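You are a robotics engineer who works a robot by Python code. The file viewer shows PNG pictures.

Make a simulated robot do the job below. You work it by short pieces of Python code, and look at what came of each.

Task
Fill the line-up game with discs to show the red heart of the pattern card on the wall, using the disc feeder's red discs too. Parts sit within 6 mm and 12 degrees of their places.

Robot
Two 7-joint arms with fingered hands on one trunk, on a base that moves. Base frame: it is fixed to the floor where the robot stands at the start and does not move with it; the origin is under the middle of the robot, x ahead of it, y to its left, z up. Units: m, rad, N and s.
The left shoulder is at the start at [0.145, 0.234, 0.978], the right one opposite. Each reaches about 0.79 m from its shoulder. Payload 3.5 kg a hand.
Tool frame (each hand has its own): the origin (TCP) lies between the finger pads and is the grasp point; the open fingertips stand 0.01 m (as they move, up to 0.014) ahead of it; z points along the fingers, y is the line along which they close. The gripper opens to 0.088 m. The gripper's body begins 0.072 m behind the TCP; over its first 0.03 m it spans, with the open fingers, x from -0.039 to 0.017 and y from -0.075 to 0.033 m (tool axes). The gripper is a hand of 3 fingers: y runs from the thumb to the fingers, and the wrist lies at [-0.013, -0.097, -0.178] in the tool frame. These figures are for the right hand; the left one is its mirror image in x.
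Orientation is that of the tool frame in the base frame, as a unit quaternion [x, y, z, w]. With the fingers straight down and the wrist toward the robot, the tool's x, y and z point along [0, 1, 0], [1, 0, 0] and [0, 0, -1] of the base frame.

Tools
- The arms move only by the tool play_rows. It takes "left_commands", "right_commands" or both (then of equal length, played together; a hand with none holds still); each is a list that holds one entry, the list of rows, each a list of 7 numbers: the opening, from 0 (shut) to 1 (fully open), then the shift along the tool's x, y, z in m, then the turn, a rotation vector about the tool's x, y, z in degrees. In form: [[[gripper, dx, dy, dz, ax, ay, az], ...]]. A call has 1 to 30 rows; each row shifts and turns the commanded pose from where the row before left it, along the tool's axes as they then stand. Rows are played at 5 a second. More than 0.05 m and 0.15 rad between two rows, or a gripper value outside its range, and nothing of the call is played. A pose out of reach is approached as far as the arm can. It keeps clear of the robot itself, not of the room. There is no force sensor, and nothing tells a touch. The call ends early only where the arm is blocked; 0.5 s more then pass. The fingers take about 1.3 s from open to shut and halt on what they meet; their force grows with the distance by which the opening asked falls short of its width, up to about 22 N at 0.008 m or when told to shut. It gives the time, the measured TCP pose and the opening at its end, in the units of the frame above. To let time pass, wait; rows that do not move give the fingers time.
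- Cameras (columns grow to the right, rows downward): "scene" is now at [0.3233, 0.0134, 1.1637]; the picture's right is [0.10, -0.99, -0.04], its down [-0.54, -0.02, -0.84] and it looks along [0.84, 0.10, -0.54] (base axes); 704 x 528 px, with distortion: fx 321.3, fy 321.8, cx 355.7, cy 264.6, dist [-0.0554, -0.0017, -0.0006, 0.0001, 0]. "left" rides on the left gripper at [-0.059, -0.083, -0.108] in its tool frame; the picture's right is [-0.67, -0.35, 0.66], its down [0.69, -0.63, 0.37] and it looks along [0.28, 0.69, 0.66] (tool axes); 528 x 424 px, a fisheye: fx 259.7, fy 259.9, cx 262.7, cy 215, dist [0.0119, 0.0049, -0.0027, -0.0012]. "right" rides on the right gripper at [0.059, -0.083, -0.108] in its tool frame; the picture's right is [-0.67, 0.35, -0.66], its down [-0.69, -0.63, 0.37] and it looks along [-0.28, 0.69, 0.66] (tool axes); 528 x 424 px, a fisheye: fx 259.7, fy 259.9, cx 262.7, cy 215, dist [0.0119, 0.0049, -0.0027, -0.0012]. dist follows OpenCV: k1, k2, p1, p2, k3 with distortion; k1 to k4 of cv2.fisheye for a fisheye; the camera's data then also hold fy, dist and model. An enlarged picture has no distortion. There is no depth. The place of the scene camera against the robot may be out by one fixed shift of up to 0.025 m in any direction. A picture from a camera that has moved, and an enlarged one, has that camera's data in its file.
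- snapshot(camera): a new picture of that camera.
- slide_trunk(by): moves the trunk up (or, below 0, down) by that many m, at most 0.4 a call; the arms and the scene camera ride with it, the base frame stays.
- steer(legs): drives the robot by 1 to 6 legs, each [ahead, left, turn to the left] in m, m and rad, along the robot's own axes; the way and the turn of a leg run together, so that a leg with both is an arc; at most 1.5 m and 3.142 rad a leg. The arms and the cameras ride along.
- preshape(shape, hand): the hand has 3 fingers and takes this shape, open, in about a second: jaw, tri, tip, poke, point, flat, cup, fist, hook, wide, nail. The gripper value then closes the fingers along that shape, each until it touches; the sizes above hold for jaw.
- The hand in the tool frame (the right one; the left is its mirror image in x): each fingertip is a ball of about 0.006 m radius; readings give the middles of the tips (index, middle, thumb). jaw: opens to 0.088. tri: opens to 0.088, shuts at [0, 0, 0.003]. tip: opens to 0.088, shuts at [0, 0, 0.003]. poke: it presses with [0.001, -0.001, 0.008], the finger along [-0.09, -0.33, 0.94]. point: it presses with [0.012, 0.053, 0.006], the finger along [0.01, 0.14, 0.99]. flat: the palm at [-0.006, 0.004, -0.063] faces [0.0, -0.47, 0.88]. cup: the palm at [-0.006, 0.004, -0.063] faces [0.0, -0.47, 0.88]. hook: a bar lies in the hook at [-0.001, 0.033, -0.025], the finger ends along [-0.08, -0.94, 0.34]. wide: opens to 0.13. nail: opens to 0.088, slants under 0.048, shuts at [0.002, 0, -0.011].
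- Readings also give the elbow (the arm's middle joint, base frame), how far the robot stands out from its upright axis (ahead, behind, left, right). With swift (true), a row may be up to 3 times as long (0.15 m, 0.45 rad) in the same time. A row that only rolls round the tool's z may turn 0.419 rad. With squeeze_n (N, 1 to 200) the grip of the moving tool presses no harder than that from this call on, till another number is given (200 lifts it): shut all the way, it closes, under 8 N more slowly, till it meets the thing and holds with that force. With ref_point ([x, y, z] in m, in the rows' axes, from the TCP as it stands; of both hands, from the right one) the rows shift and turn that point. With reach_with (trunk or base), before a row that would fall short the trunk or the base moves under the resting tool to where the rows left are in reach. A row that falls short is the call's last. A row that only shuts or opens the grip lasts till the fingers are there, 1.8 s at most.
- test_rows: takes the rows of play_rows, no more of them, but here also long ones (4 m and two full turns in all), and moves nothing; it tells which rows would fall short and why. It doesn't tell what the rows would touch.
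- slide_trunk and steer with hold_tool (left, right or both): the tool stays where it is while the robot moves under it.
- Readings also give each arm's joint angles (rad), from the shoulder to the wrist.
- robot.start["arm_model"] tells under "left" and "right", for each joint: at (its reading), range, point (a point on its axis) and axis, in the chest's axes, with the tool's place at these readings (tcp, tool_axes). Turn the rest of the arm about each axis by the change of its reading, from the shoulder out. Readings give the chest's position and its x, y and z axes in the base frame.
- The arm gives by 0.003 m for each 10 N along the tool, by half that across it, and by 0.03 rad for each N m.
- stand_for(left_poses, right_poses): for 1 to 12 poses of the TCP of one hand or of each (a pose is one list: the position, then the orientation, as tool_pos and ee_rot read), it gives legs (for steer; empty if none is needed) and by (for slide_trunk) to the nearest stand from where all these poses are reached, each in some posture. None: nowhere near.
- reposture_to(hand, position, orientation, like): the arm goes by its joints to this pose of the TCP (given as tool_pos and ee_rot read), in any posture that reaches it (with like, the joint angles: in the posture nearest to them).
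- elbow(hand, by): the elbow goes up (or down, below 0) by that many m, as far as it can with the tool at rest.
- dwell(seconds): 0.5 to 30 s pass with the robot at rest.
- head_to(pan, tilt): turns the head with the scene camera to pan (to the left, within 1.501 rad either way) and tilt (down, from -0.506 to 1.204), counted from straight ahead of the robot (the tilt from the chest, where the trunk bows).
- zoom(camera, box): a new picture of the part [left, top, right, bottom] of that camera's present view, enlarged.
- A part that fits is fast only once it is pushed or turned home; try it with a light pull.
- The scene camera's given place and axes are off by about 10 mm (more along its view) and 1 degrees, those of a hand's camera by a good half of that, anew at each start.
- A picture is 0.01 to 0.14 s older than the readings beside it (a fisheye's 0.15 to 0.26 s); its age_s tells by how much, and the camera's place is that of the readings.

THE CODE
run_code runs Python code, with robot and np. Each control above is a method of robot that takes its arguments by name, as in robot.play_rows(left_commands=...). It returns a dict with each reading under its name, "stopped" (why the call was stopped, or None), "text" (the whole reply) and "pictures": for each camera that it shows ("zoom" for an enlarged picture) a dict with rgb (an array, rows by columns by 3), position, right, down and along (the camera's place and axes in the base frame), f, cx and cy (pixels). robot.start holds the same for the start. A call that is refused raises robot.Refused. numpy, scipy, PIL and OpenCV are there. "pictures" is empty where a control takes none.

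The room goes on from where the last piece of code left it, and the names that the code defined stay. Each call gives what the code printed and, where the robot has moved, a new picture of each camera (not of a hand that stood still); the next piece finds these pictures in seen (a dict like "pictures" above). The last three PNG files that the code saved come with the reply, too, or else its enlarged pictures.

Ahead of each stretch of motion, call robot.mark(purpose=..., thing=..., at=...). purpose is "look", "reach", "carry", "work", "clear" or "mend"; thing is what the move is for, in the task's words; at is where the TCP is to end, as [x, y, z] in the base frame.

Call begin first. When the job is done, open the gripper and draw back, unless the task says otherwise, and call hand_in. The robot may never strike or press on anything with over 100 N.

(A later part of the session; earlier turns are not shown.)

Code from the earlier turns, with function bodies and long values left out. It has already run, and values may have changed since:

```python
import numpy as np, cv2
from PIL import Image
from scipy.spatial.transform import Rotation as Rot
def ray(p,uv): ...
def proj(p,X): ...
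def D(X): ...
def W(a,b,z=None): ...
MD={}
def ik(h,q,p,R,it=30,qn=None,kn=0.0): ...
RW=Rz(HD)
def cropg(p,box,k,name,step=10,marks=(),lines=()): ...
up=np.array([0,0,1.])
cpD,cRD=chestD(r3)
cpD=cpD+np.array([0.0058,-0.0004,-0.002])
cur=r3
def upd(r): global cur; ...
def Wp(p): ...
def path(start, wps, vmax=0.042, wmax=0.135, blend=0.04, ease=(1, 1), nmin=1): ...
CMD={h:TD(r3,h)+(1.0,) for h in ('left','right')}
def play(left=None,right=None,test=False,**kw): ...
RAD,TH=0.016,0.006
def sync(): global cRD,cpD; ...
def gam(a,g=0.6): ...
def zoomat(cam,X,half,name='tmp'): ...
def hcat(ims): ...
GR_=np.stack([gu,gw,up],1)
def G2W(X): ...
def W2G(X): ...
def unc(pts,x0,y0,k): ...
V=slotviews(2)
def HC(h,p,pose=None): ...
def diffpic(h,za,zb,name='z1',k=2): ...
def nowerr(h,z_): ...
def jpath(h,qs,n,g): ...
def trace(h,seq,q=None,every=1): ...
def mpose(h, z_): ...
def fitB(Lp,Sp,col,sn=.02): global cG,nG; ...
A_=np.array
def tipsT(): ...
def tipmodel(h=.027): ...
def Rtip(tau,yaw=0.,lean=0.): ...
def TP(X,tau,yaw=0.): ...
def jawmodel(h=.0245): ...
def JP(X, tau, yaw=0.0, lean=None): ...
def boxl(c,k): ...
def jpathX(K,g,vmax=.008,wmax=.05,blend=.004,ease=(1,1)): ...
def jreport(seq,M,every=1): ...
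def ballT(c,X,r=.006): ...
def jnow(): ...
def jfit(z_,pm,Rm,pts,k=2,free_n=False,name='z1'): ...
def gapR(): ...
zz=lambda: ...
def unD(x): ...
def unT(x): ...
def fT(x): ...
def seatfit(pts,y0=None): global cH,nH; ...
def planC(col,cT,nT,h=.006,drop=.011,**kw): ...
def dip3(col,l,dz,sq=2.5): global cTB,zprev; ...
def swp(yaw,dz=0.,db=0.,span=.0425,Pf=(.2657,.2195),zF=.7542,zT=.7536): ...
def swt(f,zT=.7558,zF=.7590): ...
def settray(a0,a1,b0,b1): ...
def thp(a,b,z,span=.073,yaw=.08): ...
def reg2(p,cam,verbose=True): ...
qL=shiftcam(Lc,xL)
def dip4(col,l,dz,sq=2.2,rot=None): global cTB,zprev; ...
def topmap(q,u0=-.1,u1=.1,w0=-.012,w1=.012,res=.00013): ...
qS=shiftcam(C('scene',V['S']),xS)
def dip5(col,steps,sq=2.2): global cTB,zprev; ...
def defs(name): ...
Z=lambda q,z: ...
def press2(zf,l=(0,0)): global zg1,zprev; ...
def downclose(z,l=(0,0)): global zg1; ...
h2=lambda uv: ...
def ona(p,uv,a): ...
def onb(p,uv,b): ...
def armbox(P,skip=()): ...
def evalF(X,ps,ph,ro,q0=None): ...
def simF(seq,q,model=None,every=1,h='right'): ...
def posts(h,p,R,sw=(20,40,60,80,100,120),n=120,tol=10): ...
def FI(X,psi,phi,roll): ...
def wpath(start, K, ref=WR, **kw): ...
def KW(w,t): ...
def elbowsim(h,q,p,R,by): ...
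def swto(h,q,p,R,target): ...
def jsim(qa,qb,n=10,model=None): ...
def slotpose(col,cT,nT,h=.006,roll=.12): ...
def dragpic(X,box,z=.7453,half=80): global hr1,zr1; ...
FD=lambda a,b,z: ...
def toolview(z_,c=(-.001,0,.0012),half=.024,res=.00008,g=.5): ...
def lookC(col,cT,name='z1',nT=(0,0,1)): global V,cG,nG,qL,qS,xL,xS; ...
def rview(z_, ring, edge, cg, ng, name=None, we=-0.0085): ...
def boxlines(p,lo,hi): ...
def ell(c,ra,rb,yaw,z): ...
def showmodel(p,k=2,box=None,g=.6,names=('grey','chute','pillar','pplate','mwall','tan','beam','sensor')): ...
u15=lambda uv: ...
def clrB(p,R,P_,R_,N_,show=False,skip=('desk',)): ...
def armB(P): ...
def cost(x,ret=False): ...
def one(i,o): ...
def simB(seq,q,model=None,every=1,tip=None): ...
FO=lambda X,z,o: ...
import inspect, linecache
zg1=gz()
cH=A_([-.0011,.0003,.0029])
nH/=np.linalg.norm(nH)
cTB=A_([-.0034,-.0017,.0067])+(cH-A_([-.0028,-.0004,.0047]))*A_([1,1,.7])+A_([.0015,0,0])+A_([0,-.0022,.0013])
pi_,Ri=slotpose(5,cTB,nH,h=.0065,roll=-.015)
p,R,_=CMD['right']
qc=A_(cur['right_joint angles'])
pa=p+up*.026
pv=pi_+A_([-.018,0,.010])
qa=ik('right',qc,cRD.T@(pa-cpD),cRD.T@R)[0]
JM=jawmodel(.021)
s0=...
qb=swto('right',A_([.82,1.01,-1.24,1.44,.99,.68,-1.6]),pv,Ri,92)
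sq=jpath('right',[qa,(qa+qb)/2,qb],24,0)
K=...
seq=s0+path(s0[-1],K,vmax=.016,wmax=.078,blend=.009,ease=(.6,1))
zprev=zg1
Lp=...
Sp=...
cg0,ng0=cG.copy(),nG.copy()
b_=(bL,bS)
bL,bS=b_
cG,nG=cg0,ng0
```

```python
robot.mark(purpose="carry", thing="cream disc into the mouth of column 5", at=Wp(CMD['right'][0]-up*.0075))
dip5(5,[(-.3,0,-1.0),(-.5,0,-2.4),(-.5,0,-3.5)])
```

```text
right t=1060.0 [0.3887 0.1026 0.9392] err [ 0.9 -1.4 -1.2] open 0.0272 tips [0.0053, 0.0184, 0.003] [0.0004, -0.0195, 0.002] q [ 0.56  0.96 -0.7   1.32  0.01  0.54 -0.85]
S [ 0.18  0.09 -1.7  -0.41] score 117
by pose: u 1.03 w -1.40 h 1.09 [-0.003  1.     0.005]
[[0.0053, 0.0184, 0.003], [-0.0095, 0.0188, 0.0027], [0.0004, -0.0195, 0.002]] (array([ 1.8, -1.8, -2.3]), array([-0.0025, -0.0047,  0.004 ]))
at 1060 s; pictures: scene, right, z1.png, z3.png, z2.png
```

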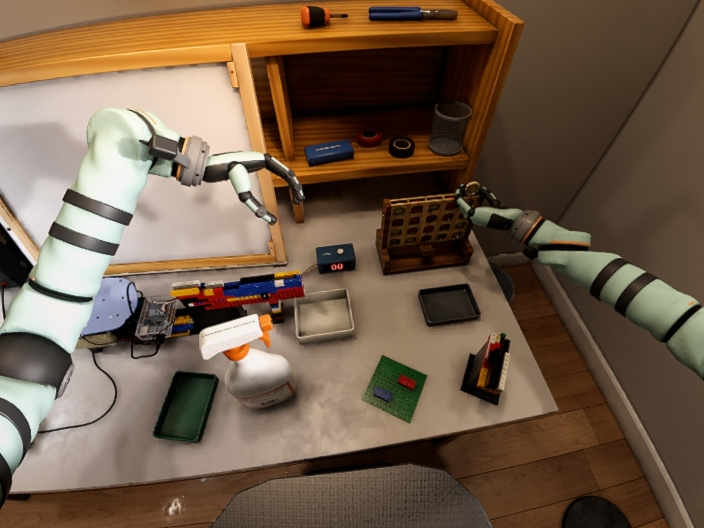

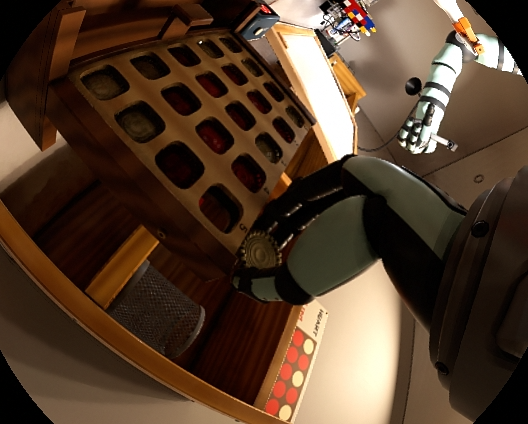

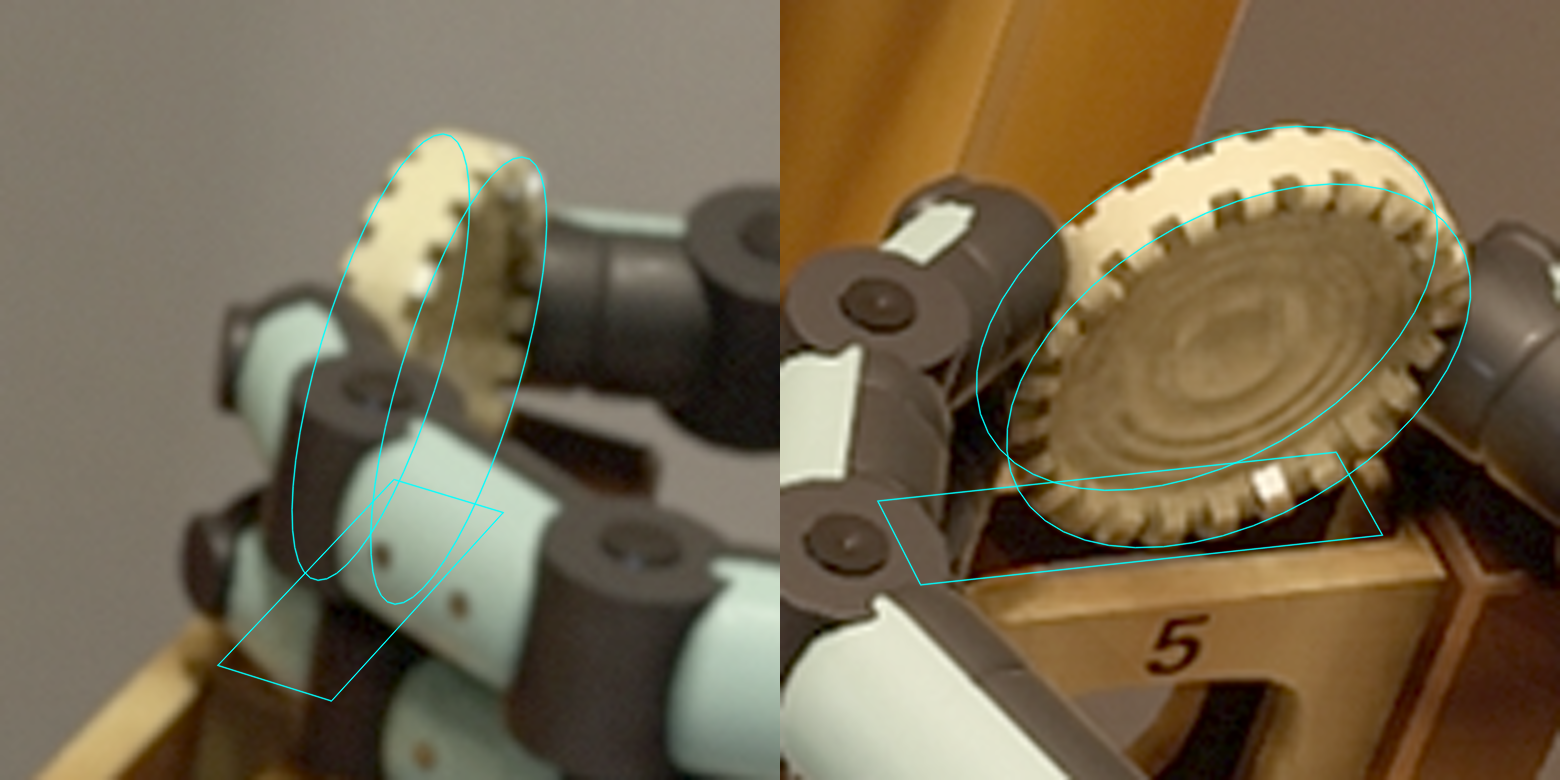

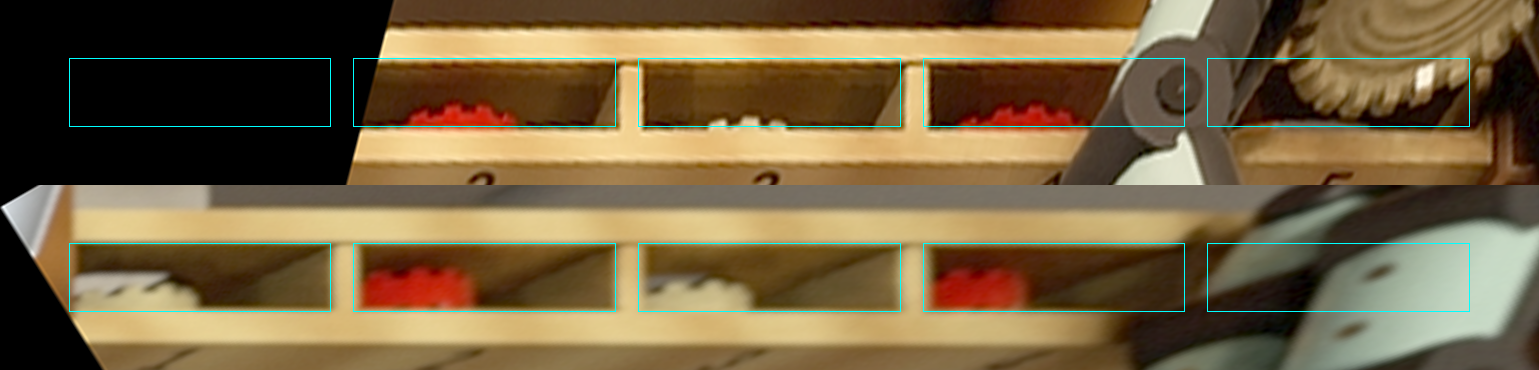

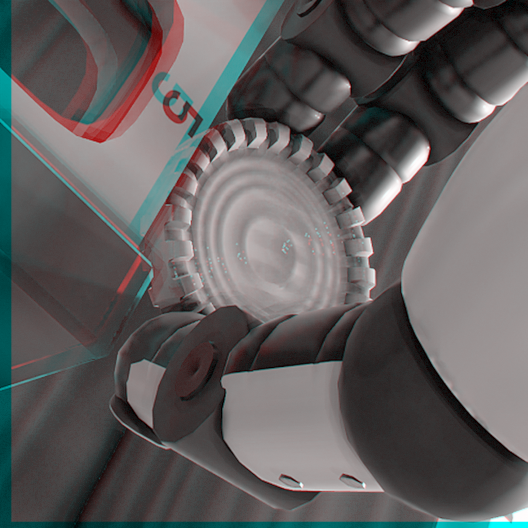

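```python
Lp=[(340,268),(353,228),(366,200),(386,168),(415,137),(442,129),(480,135),(515,150),(540,174),(548,208),(544,252),(535,322),(525,382)]
Sp=[(1062,228),(1095,198),(1150,166),(1210,140),(1272,126),(1328,127),(1376,140),(1420,170),(1452,213),(1469,262),(1462,312),(1438,367),(1412,410),(1366,460),(1316,497),(1266,523),(1215,540),(1160,546),(1106,541),(1057,522),(1023,485),(1008,437),(1016,388)]
cg0,ng0=cG.copy(),nG.copy(); b_=(bL,bS)
fitB(Lp,Sp,5,sn=.1); bL,bS=b_; cG,nG=cg0,ng0
fitB(Lp,Sp,5,sn=.015)
Image.fromarray(cropg(dict(rgb=gam(V['R']['rgb'],.5)),(0,0,528,528),2,None)).save('z2.png')
```

```text
LS: u 1.33 w -1.39 n [-0.009  0.999 -0.039] foot w -2.01 h 1.25 pad [ 0.37 -0.88] rms 1.12
LS: u 1.42 w -1.21 n [-0.005  1.    -0.022] foot w -1.56 h 1.09 pad [ 0.58 -0.64] rms 1.20
at 1060 s; pictures: z1.png, z2.png
```

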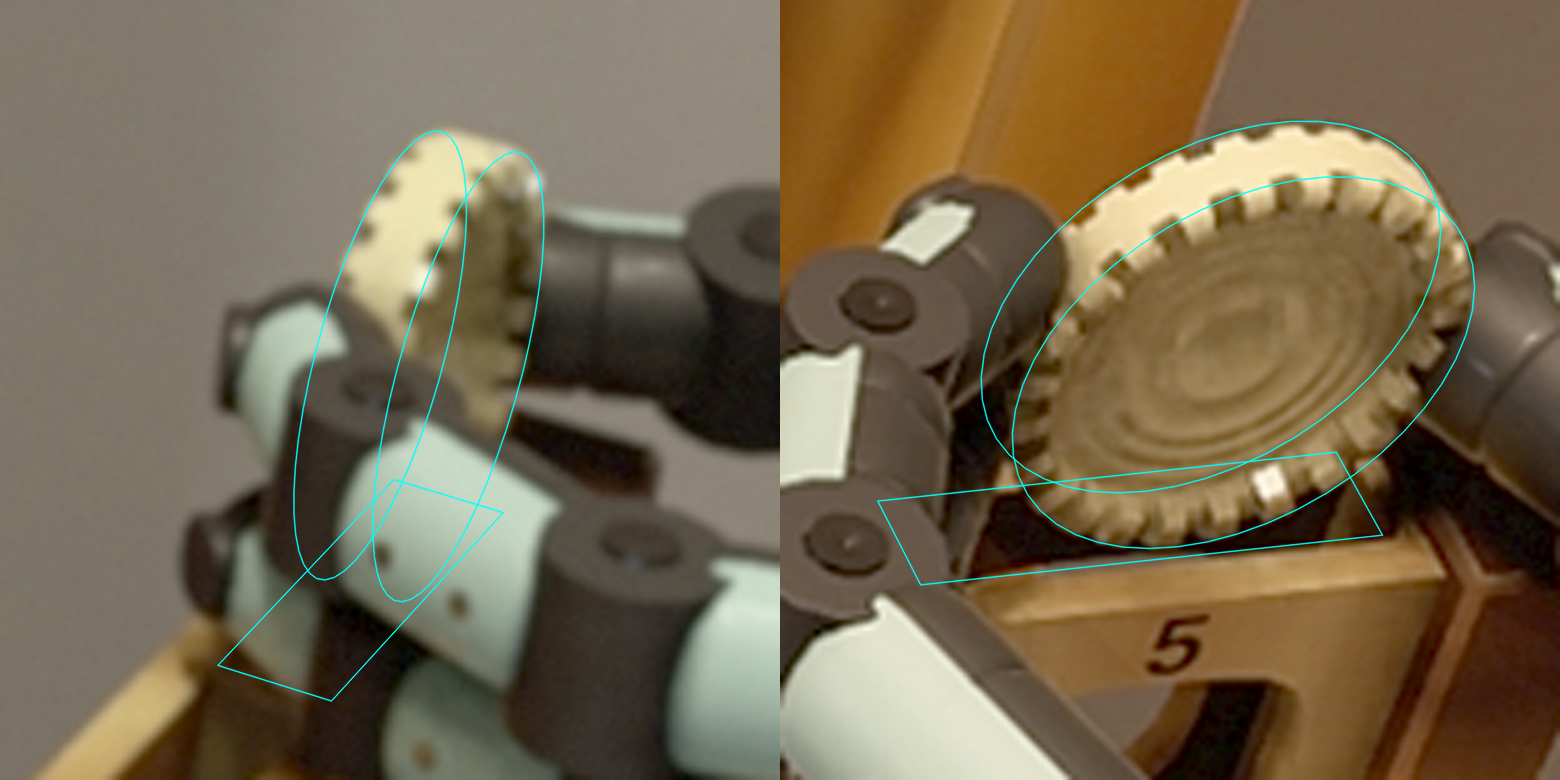

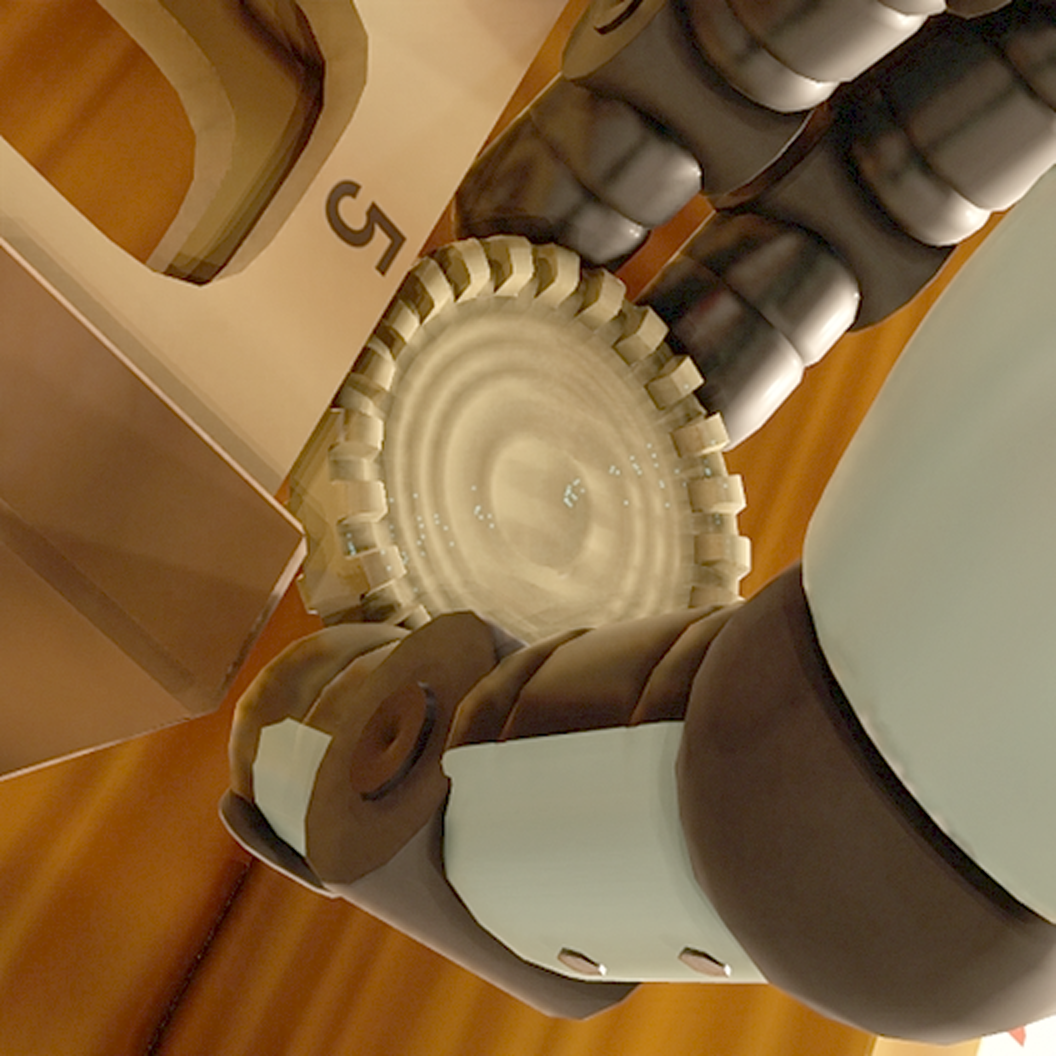

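```python
dip5(5,[(.7,.7,-.1),(1.2,1.2,-.4),(1.2,1.2,-.6)])
```

```text
right t=1061.1 [0.3912 0.1035 0.9387] err [ 2.1 -1.8 -1.1] open 0.0265 tips [0.0053, 0.0184, 0.003] [-0.0007, -0.0209, 0.0041] q [ 0.56  0.95 -0.7   1.31  0.01  0.55 -0.85]
S [-0.09  0.15 -2.5   0.14] score 128
by pose: u 0.69 w 1.07 h 0.07 [-0.002  1.     0.005]
[[0.0053, 0.0184, 0.003], [-0.0095, 0.0188, 0.0027], [-0.0007, -0.0209, 0.0041]] (array([ 2.7, -2.4, -3.3]), array([-0.0049, -0.0051,  0.0028]))
at 1061 s; pictures: scene, z1.png, z3.png, z2.png
```

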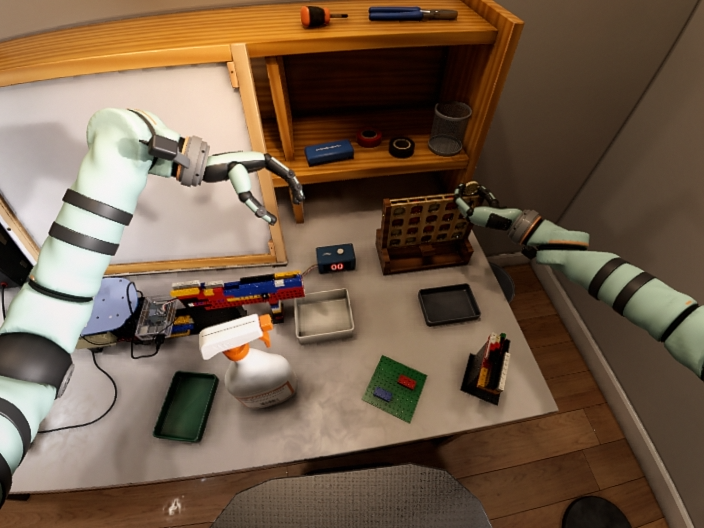

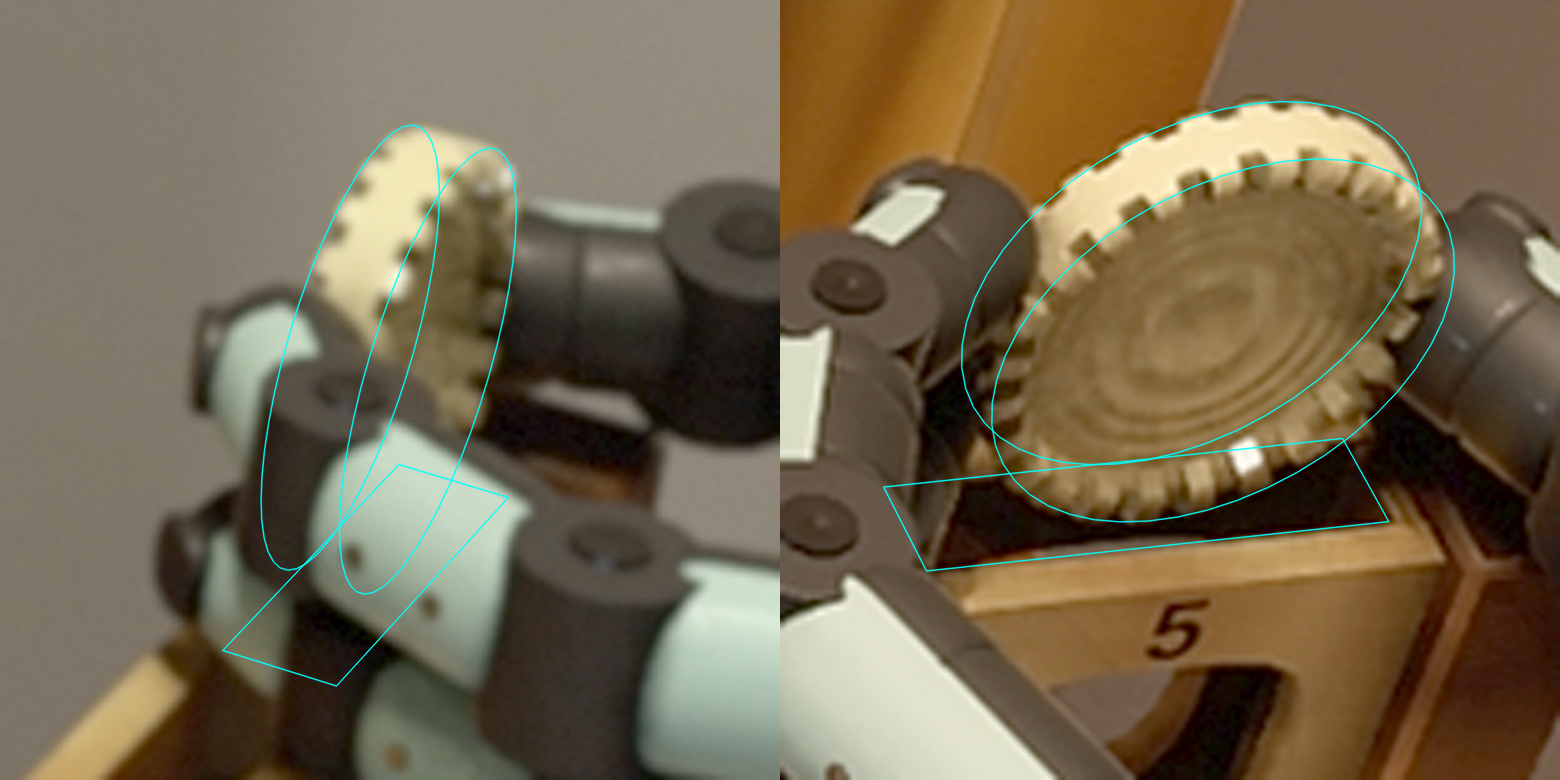

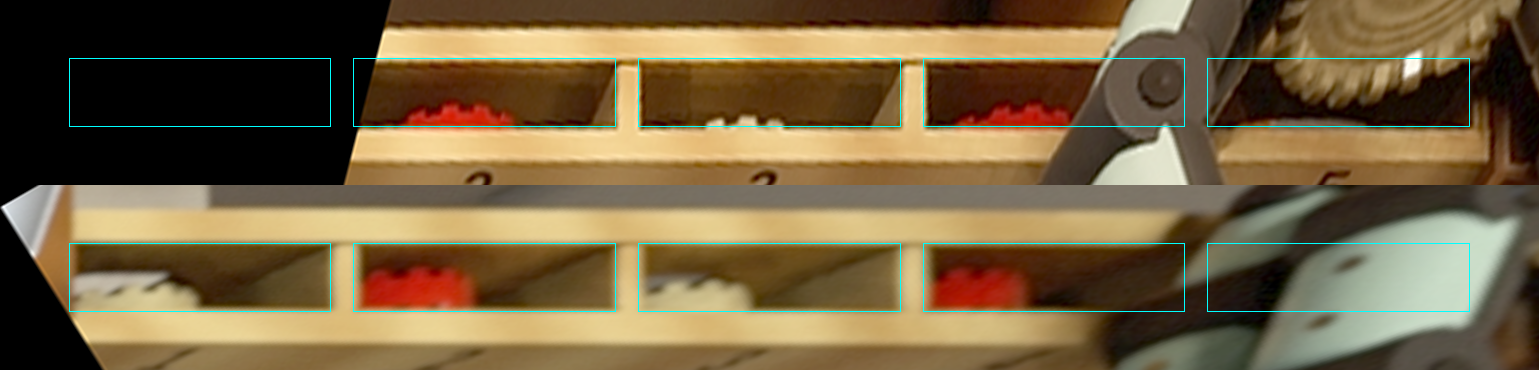

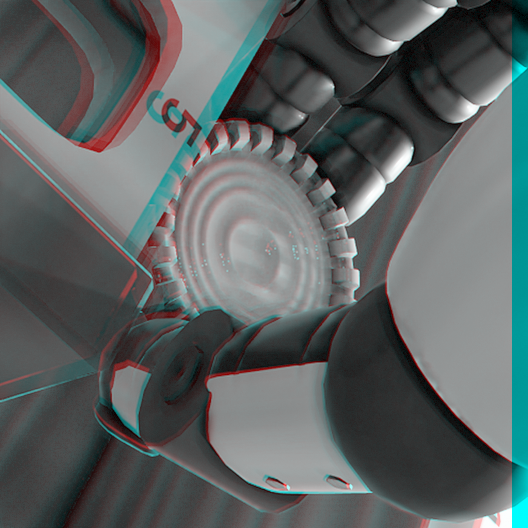

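```python
Lp=[(312,266),(325,226),(338,198),(358,166),(387,135),(414,126),(452,132),(486,146),(510,170),(517,205),(513,250),(505,320),(493,380)]
Sp=[(1033,212),(1065,180),(1120,143),(1180,118),(1243,102),(1297,101),(1346,112),(1392,142),(1425,185),(1442,235),(1437,285),(1415,340),(1390,385),(1345,435),(1297,472),(1247,498),(1195,514),(1140,521),(1085,517),(1035,500),(998,465),(982,415),(990,365)]
cg0,ng0=cG.copy(),nG.copy(); b_=(bL,bS)
fitB(Lp,Sp,5,sn=.1); bL,bS=b_; cG,nG=cg0,ng0
fitB(Lp,Sp,5,sn=.015)
Image.fromarray(hcat([cropg(dict(rgb=gam(z_['rgb'],.5)),(40,180,280,480),3.5,None) for z_ in (zprev,V['R'])])).save('z2.png')
X=W(.395,.078,.93); a_=zoomat('scene',X,22); b2=zoomat('left',X,22); Image.fromarray(hcat([cv2.resize(gam(z_['rgb'],.5),None,fx=800/z_['rgb'].shape[0],fy=800/z_['rgb'].shape[0],interpolation=cv2.INTER_CUBIC) for z_ in (a_,b2)])).save('z3.png')
```

```text
LS: u 0.06 w 0.64 n [-0.003  1.    -0.03 ] foot w 0.15 h 0.56 pad [-0.24 -0.71] rms 1.09
LS: u 0.14 w 0.81 n [-0.001  1.    -0.013] foot w 0.60 h 0.41 pad [ 0.01 -0.45] rms 1.17
at 1061 s; pictures: z1.png, z2.png, z3.png
```

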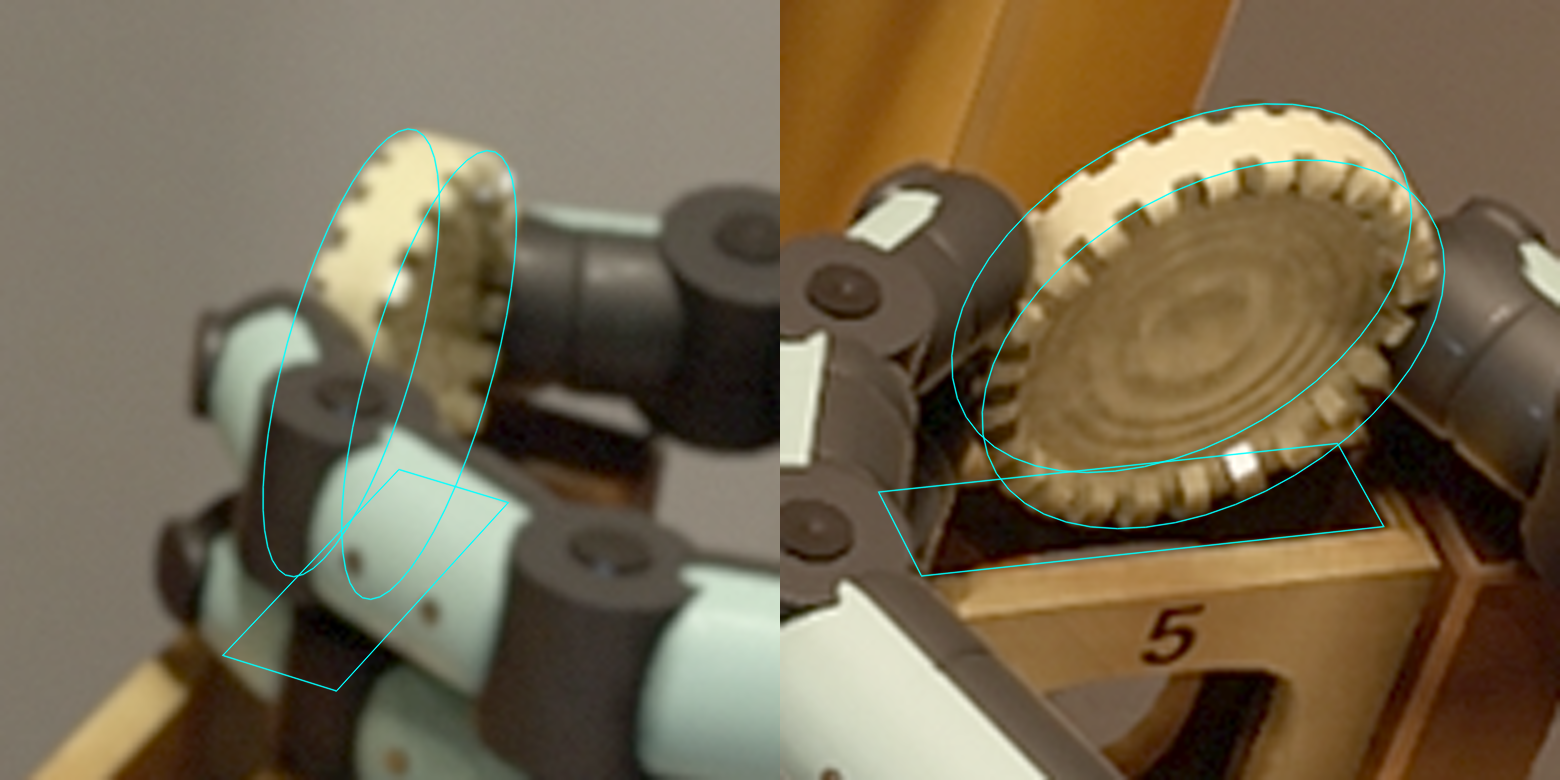

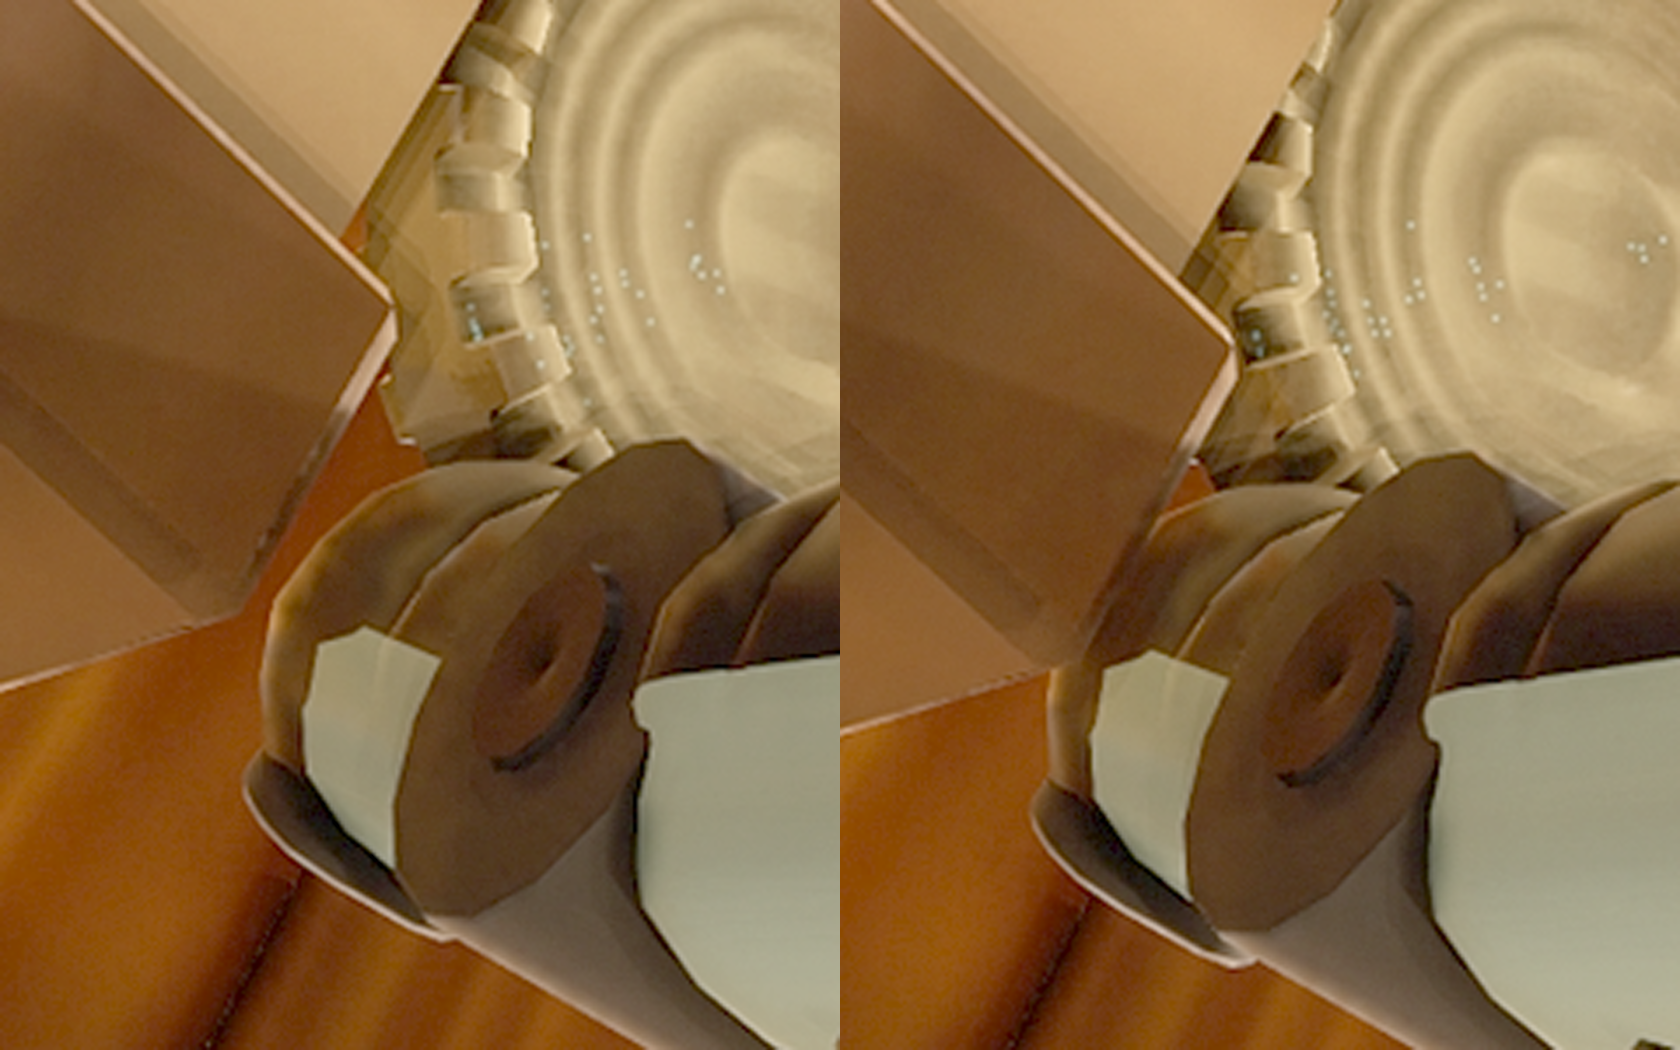

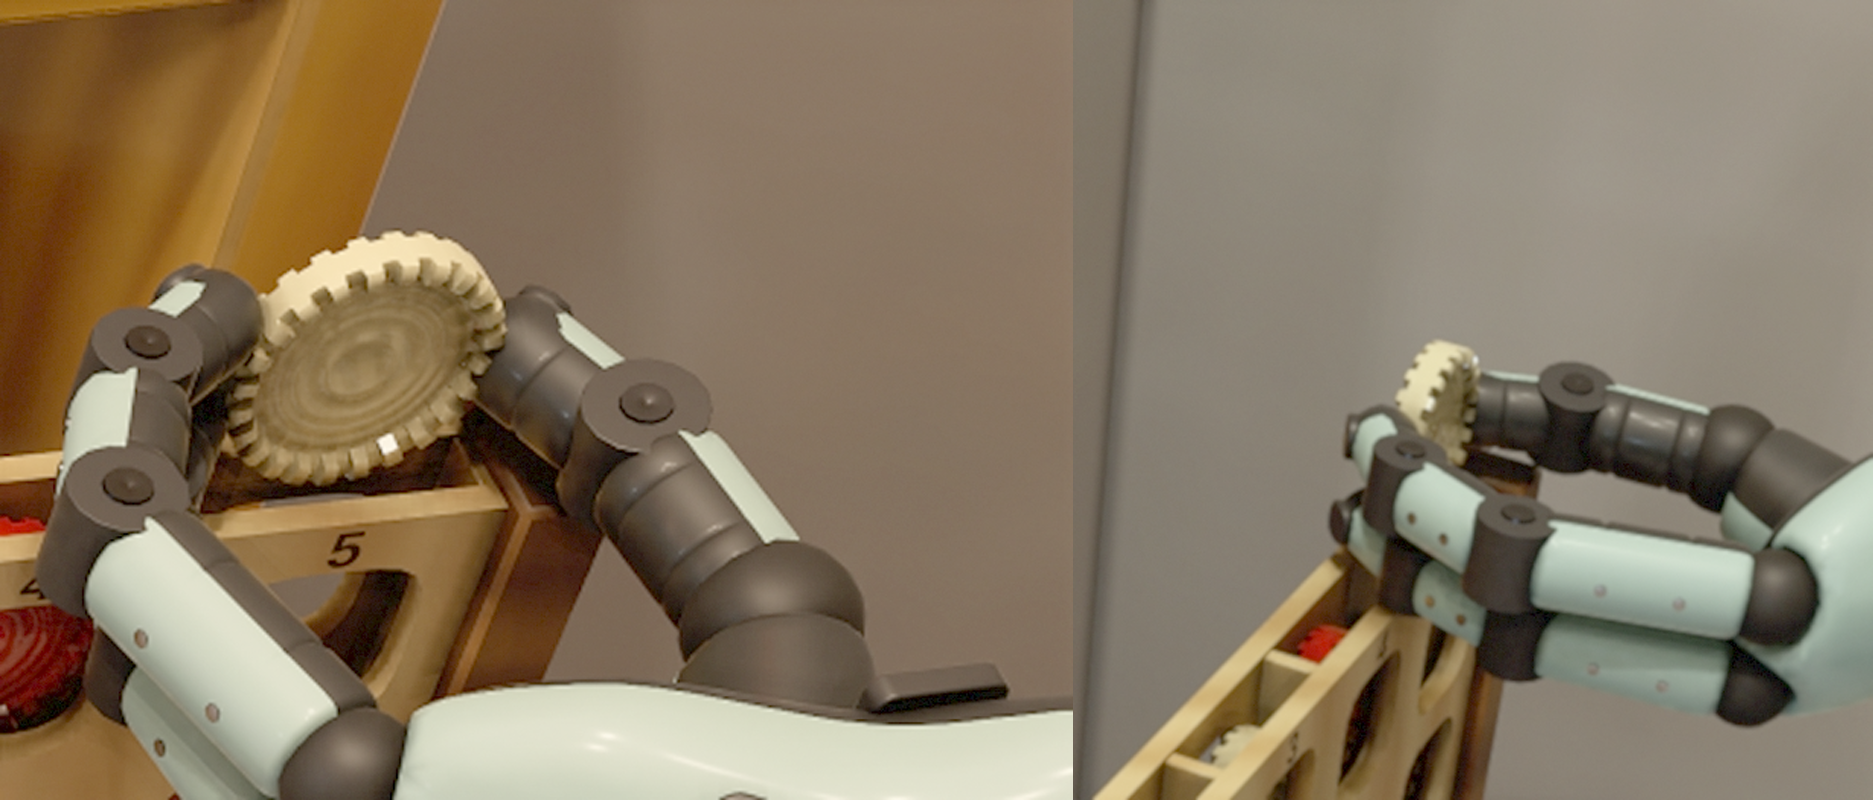

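```python
print(V['S']['rgb'].shape,V['L']['rgb'].shape,bL,bS)
def ctr(q,X,half,k,z_):
    uv=proj(q,X); h,w=z_['rgb'].shape[:2]; x0=int(np.clip(uv[0]-half,0,w-2*half)); y0=int(np.clip(uv[1]-half,0,h-2*half))
    return cropg(dict(rgb=gam(z_['rgb'],.45)),(x0,y0,x0+2*half,y0+2*half),k,None),(x0,y0,k)
Xc=W(.385,.095,.93)
A,oS=ctr(qS,Xc,140,4,V['S']); B,oL=ctr(qL,Xc,112,5,V['L']); Image.fromarray(A).save('z1.png'); Image.fromarray(B).save('z2.png'); print(oS,oL)
Image.fromarray(cropg(dict(rgb=gam(V['R']['rgb'],.5)),(0,0,528,528),2,None)).save('z3.png'); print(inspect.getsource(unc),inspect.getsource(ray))
```

```text
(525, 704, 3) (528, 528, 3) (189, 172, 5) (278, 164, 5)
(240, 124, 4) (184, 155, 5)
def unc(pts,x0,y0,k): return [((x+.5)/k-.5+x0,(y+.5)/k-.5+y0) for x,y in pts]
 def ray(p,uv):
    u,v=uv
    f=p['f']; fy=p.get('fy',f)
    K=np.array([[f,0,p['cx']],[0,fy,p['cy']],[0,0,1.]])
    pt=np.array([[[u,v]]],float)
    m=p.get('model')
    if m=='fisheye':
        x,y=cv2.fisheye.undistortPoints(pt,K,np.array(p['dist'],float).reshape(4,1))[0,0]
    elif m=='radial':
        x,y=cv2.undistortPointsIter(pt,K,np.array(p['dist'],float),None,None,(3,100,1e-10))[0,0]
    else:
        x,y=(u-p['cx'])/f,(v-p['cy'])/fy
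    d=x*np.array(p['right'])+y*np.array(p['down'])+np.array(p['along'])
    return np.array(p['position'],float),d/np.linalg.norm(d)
at 1061 s; pictures: z1.png, z2.png, z3.png
```

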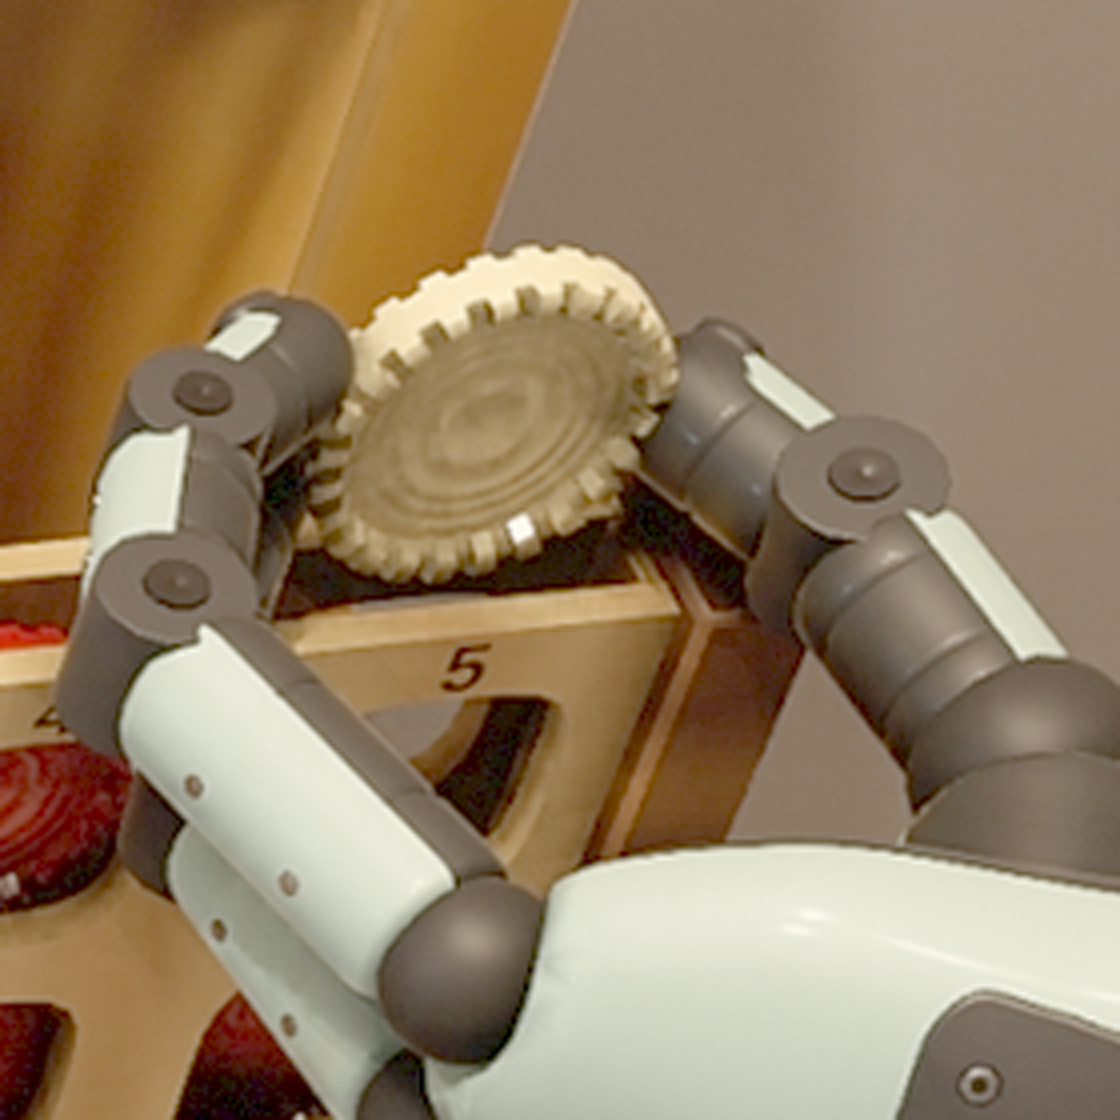

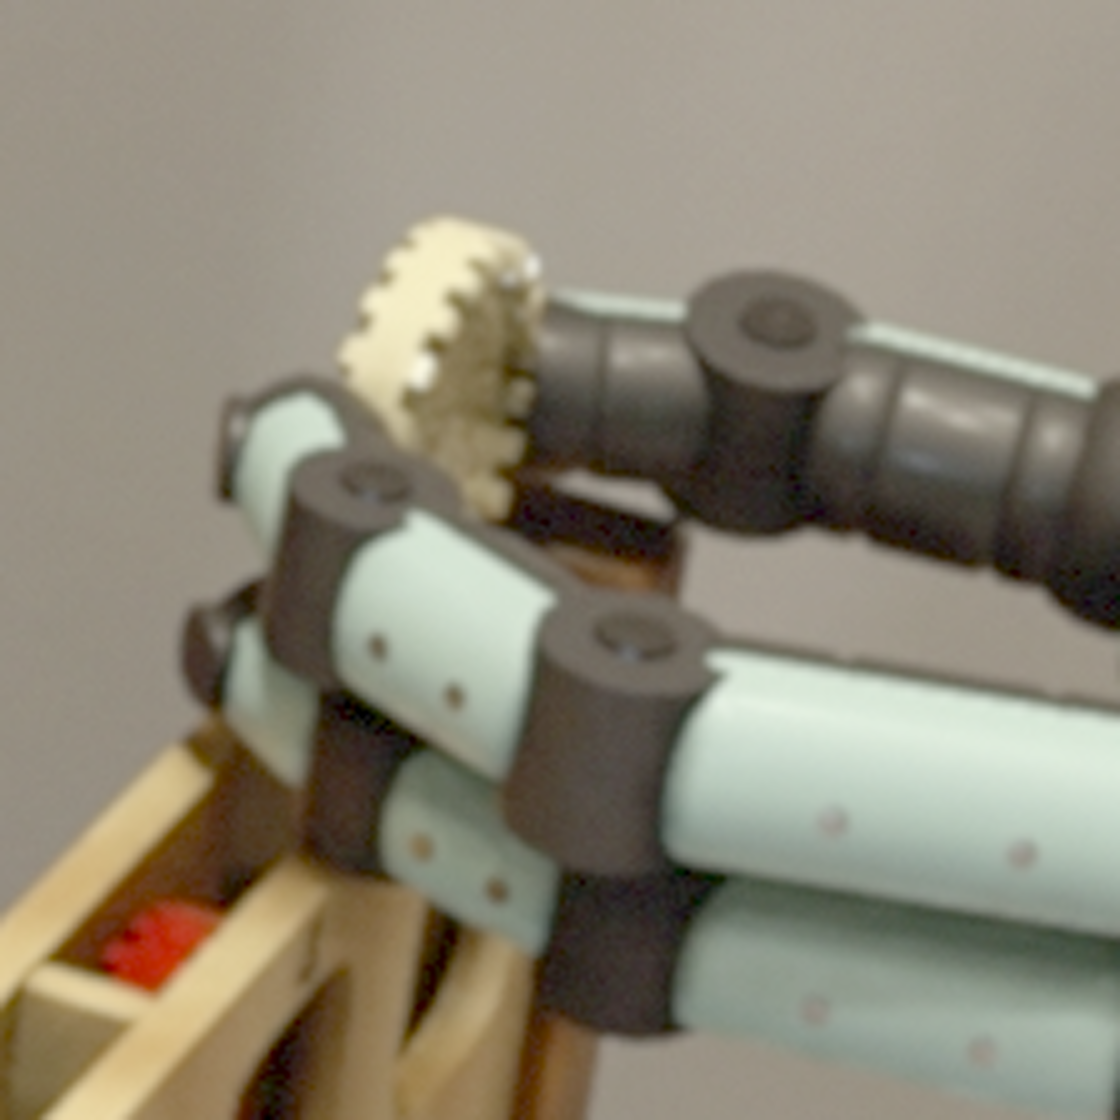

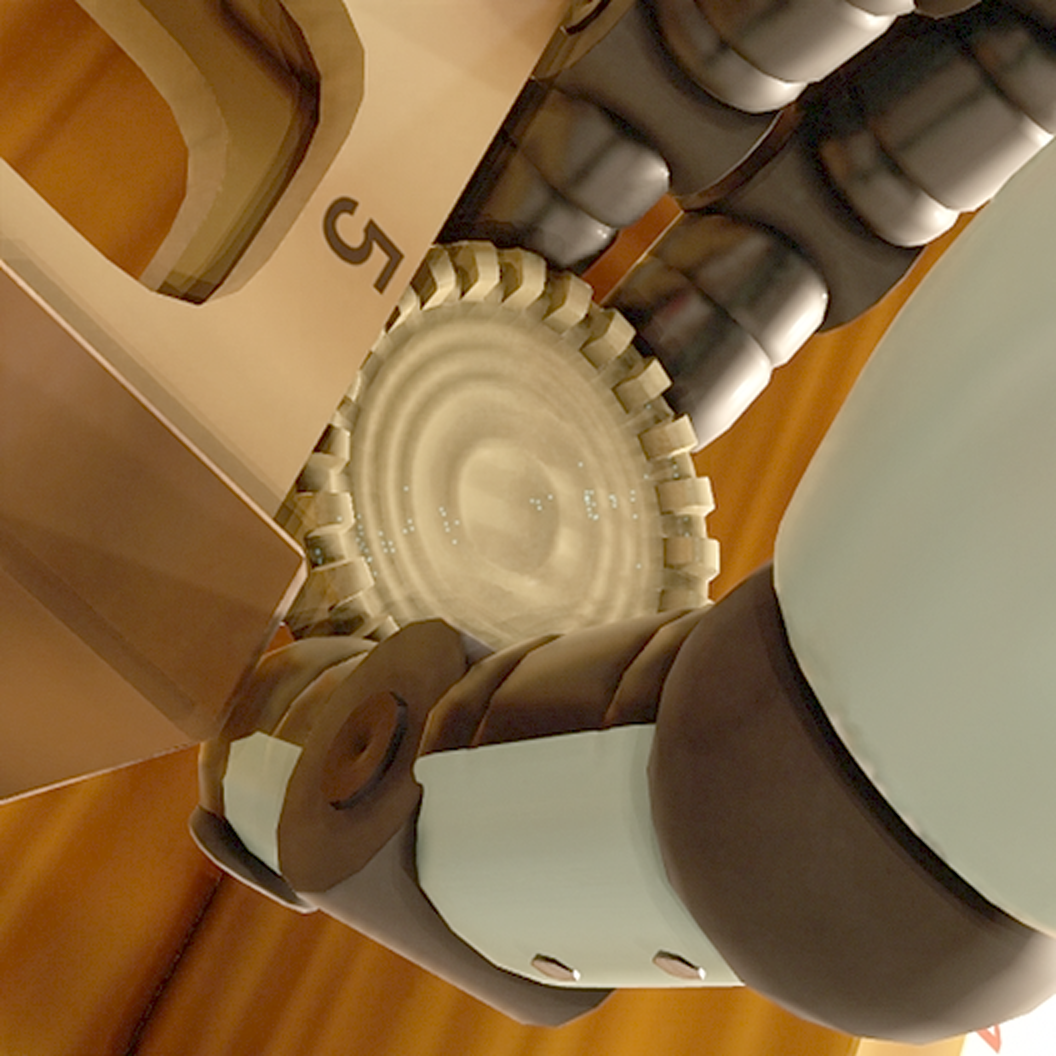

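```python
def tri2(rs):
    M=np.zeros((3,3)); v=np.zeros(3)
    for o,d in rs: P_=np.eye(3)-np.outer(d,d); M+=P_; v+=P_@o
    X=np.linalg.solve(M,v); return X,[np.linalg.norm(np.cross(X-o,d))*1e3 for o,d in rs]
rS=lambda uv:ray(qS,unc([uv],*oS)[0]); rL=lambda uv:ray(qL,unc([uv],*oL)[0])
g5=lambda X:np.round((W2G(X)-[.074,0,0])*1e3,1)
res={}
for n_,s_,l_ in (('thumbDIPtop',(865,472),(778,320)),('post',(715,618),(665,565)),('midDIPtop',(203,392),(377,480)),('midPIPtop',(177,583),(638,635))):
    X,e=tri2([rS(s_),rL(l_)]); res[n_]=X; print(n_,g5(X),np.round(e,2))
# hand camera, shifted so that it agrees with the two-view disc place
pm,Rm=mpose('right',V['R']); qR=HC('right',V['R'],(pm,Rm)); off=G2W(cG)-W(*(pm+Rm@A_([-.0011,.0003,.0029]))); print('off',np.round(off@GR_*1e3,1)); qR=dict(qR); qR['position']=A_(qR['position'])+off
rR=lambda uv:ray(qR,unc([uv],0,0,2)[0])
X,e=tri2([rR((362,750)),(res['thumbDIPtop'],RW@Rm[:,0])]); print('thumbDIPbottom',g5(X),e)
X,e=tri2([rR((303,555)),rS((715,618))]); print('post by scene+hand',g5(X),e); Xp=X
X,e=tri2([rR((215,738)),(Xp,GR_[:,0])]); print('post right',g5(X),e)
for t in cur['right_fingertips']: print('ball',g5(W(*(pm+Rm@A_(t)))+off))
print('disc',np.round((cG-[.074,0,0])*1e3,1),RAD)
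```

```text
thumbDIPtop [ 25.7 -16.7  21.6] [0.11 0.11]
post [ 19.8 -13.3   3.3] [0.05 0.05]
midDIPtop [-31.7  -7.1  29.7] [0.06 0.06]
midPIPtop [-41.9 -29.6  29.8] [0.06 0.06]
off [ 2.8  1.5 -0.6]
thumbDIPbottom [ 27.3 -15.5   7.5] [np.float64(1.601251496177257), np.float64(1.6012514961774924)]
post by scene+hand [ 21.  -11.6   1.4] [np.float64(0.10260825501881879), np.float64(0.1026082550190291)]
post right [ 31.8 -11.7   1.6] [np.float64(0.26500503983755413), np.float64(0.2650050398375761)]
ball [-17.8   1.2   9.7]
ball [-18.5   0.6  24.4]
ball [21.4  1.8 16.5]
disc [ 0.1  0.8 16.4] 0.016
at 1061 s; pictures: none, as the robot has not moved
```

```python
def dip6(col,steps,sq=2.2):
    global zprev,cTB
    pm,Rm=mpose('right',V['R']); cTB=Rm.T@(D(G2W(cG))-pm); p,R,g=CMD['right']; zprev=V['R']
    play(right=[(p+A_(s_[:3])*1e-3,Rot.from_rotvec([s_[3],0,0]).as_matrix()@R,0) for s_ in list(steps)+[steps[-1]]*2],squeeze_n=sq)
    lookC(col,cTB,nT=-nH); diffpic('right',zprev,V['R'],'z2',k=1); print(cur['right_fingertips'],nowerr('right',V['R']))
dip6(5,[(-.5,0,0,.012),(-.6,0,-.4,.025),(-.6,0,-1.2,.03),(-.6,0,-1.6,.03)])
```

```text
right t=1062.4 [0.39   0.1056 0.9355] err [ 1.6  0.4 -2.7] open 0.0265 tips [0.0053, 0.0184, 0.003] [-0.0007, -0.0209, 0.0041] q [ 0.55  0.94 -0.69  1.3   0.01  0.56 -0.86]
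S [ 0.26 -0.11 -4.4  -1.08] score 122
by pose: u -1.42 w -0.50 h -2.11 [-0.004  1.     0.005]
[[0.0053, 0.0184, 0.003], [-0.0095, 0.0188, 0.0027], [-0.0007, -0.0209, 0.0041]] (array([ 1.8, -1.4, -3.4]), array([-0.0084, -0.0072,  0.0028]))
at 1064 s; pictures: scene, z1.png, z3.png, z2.png
```

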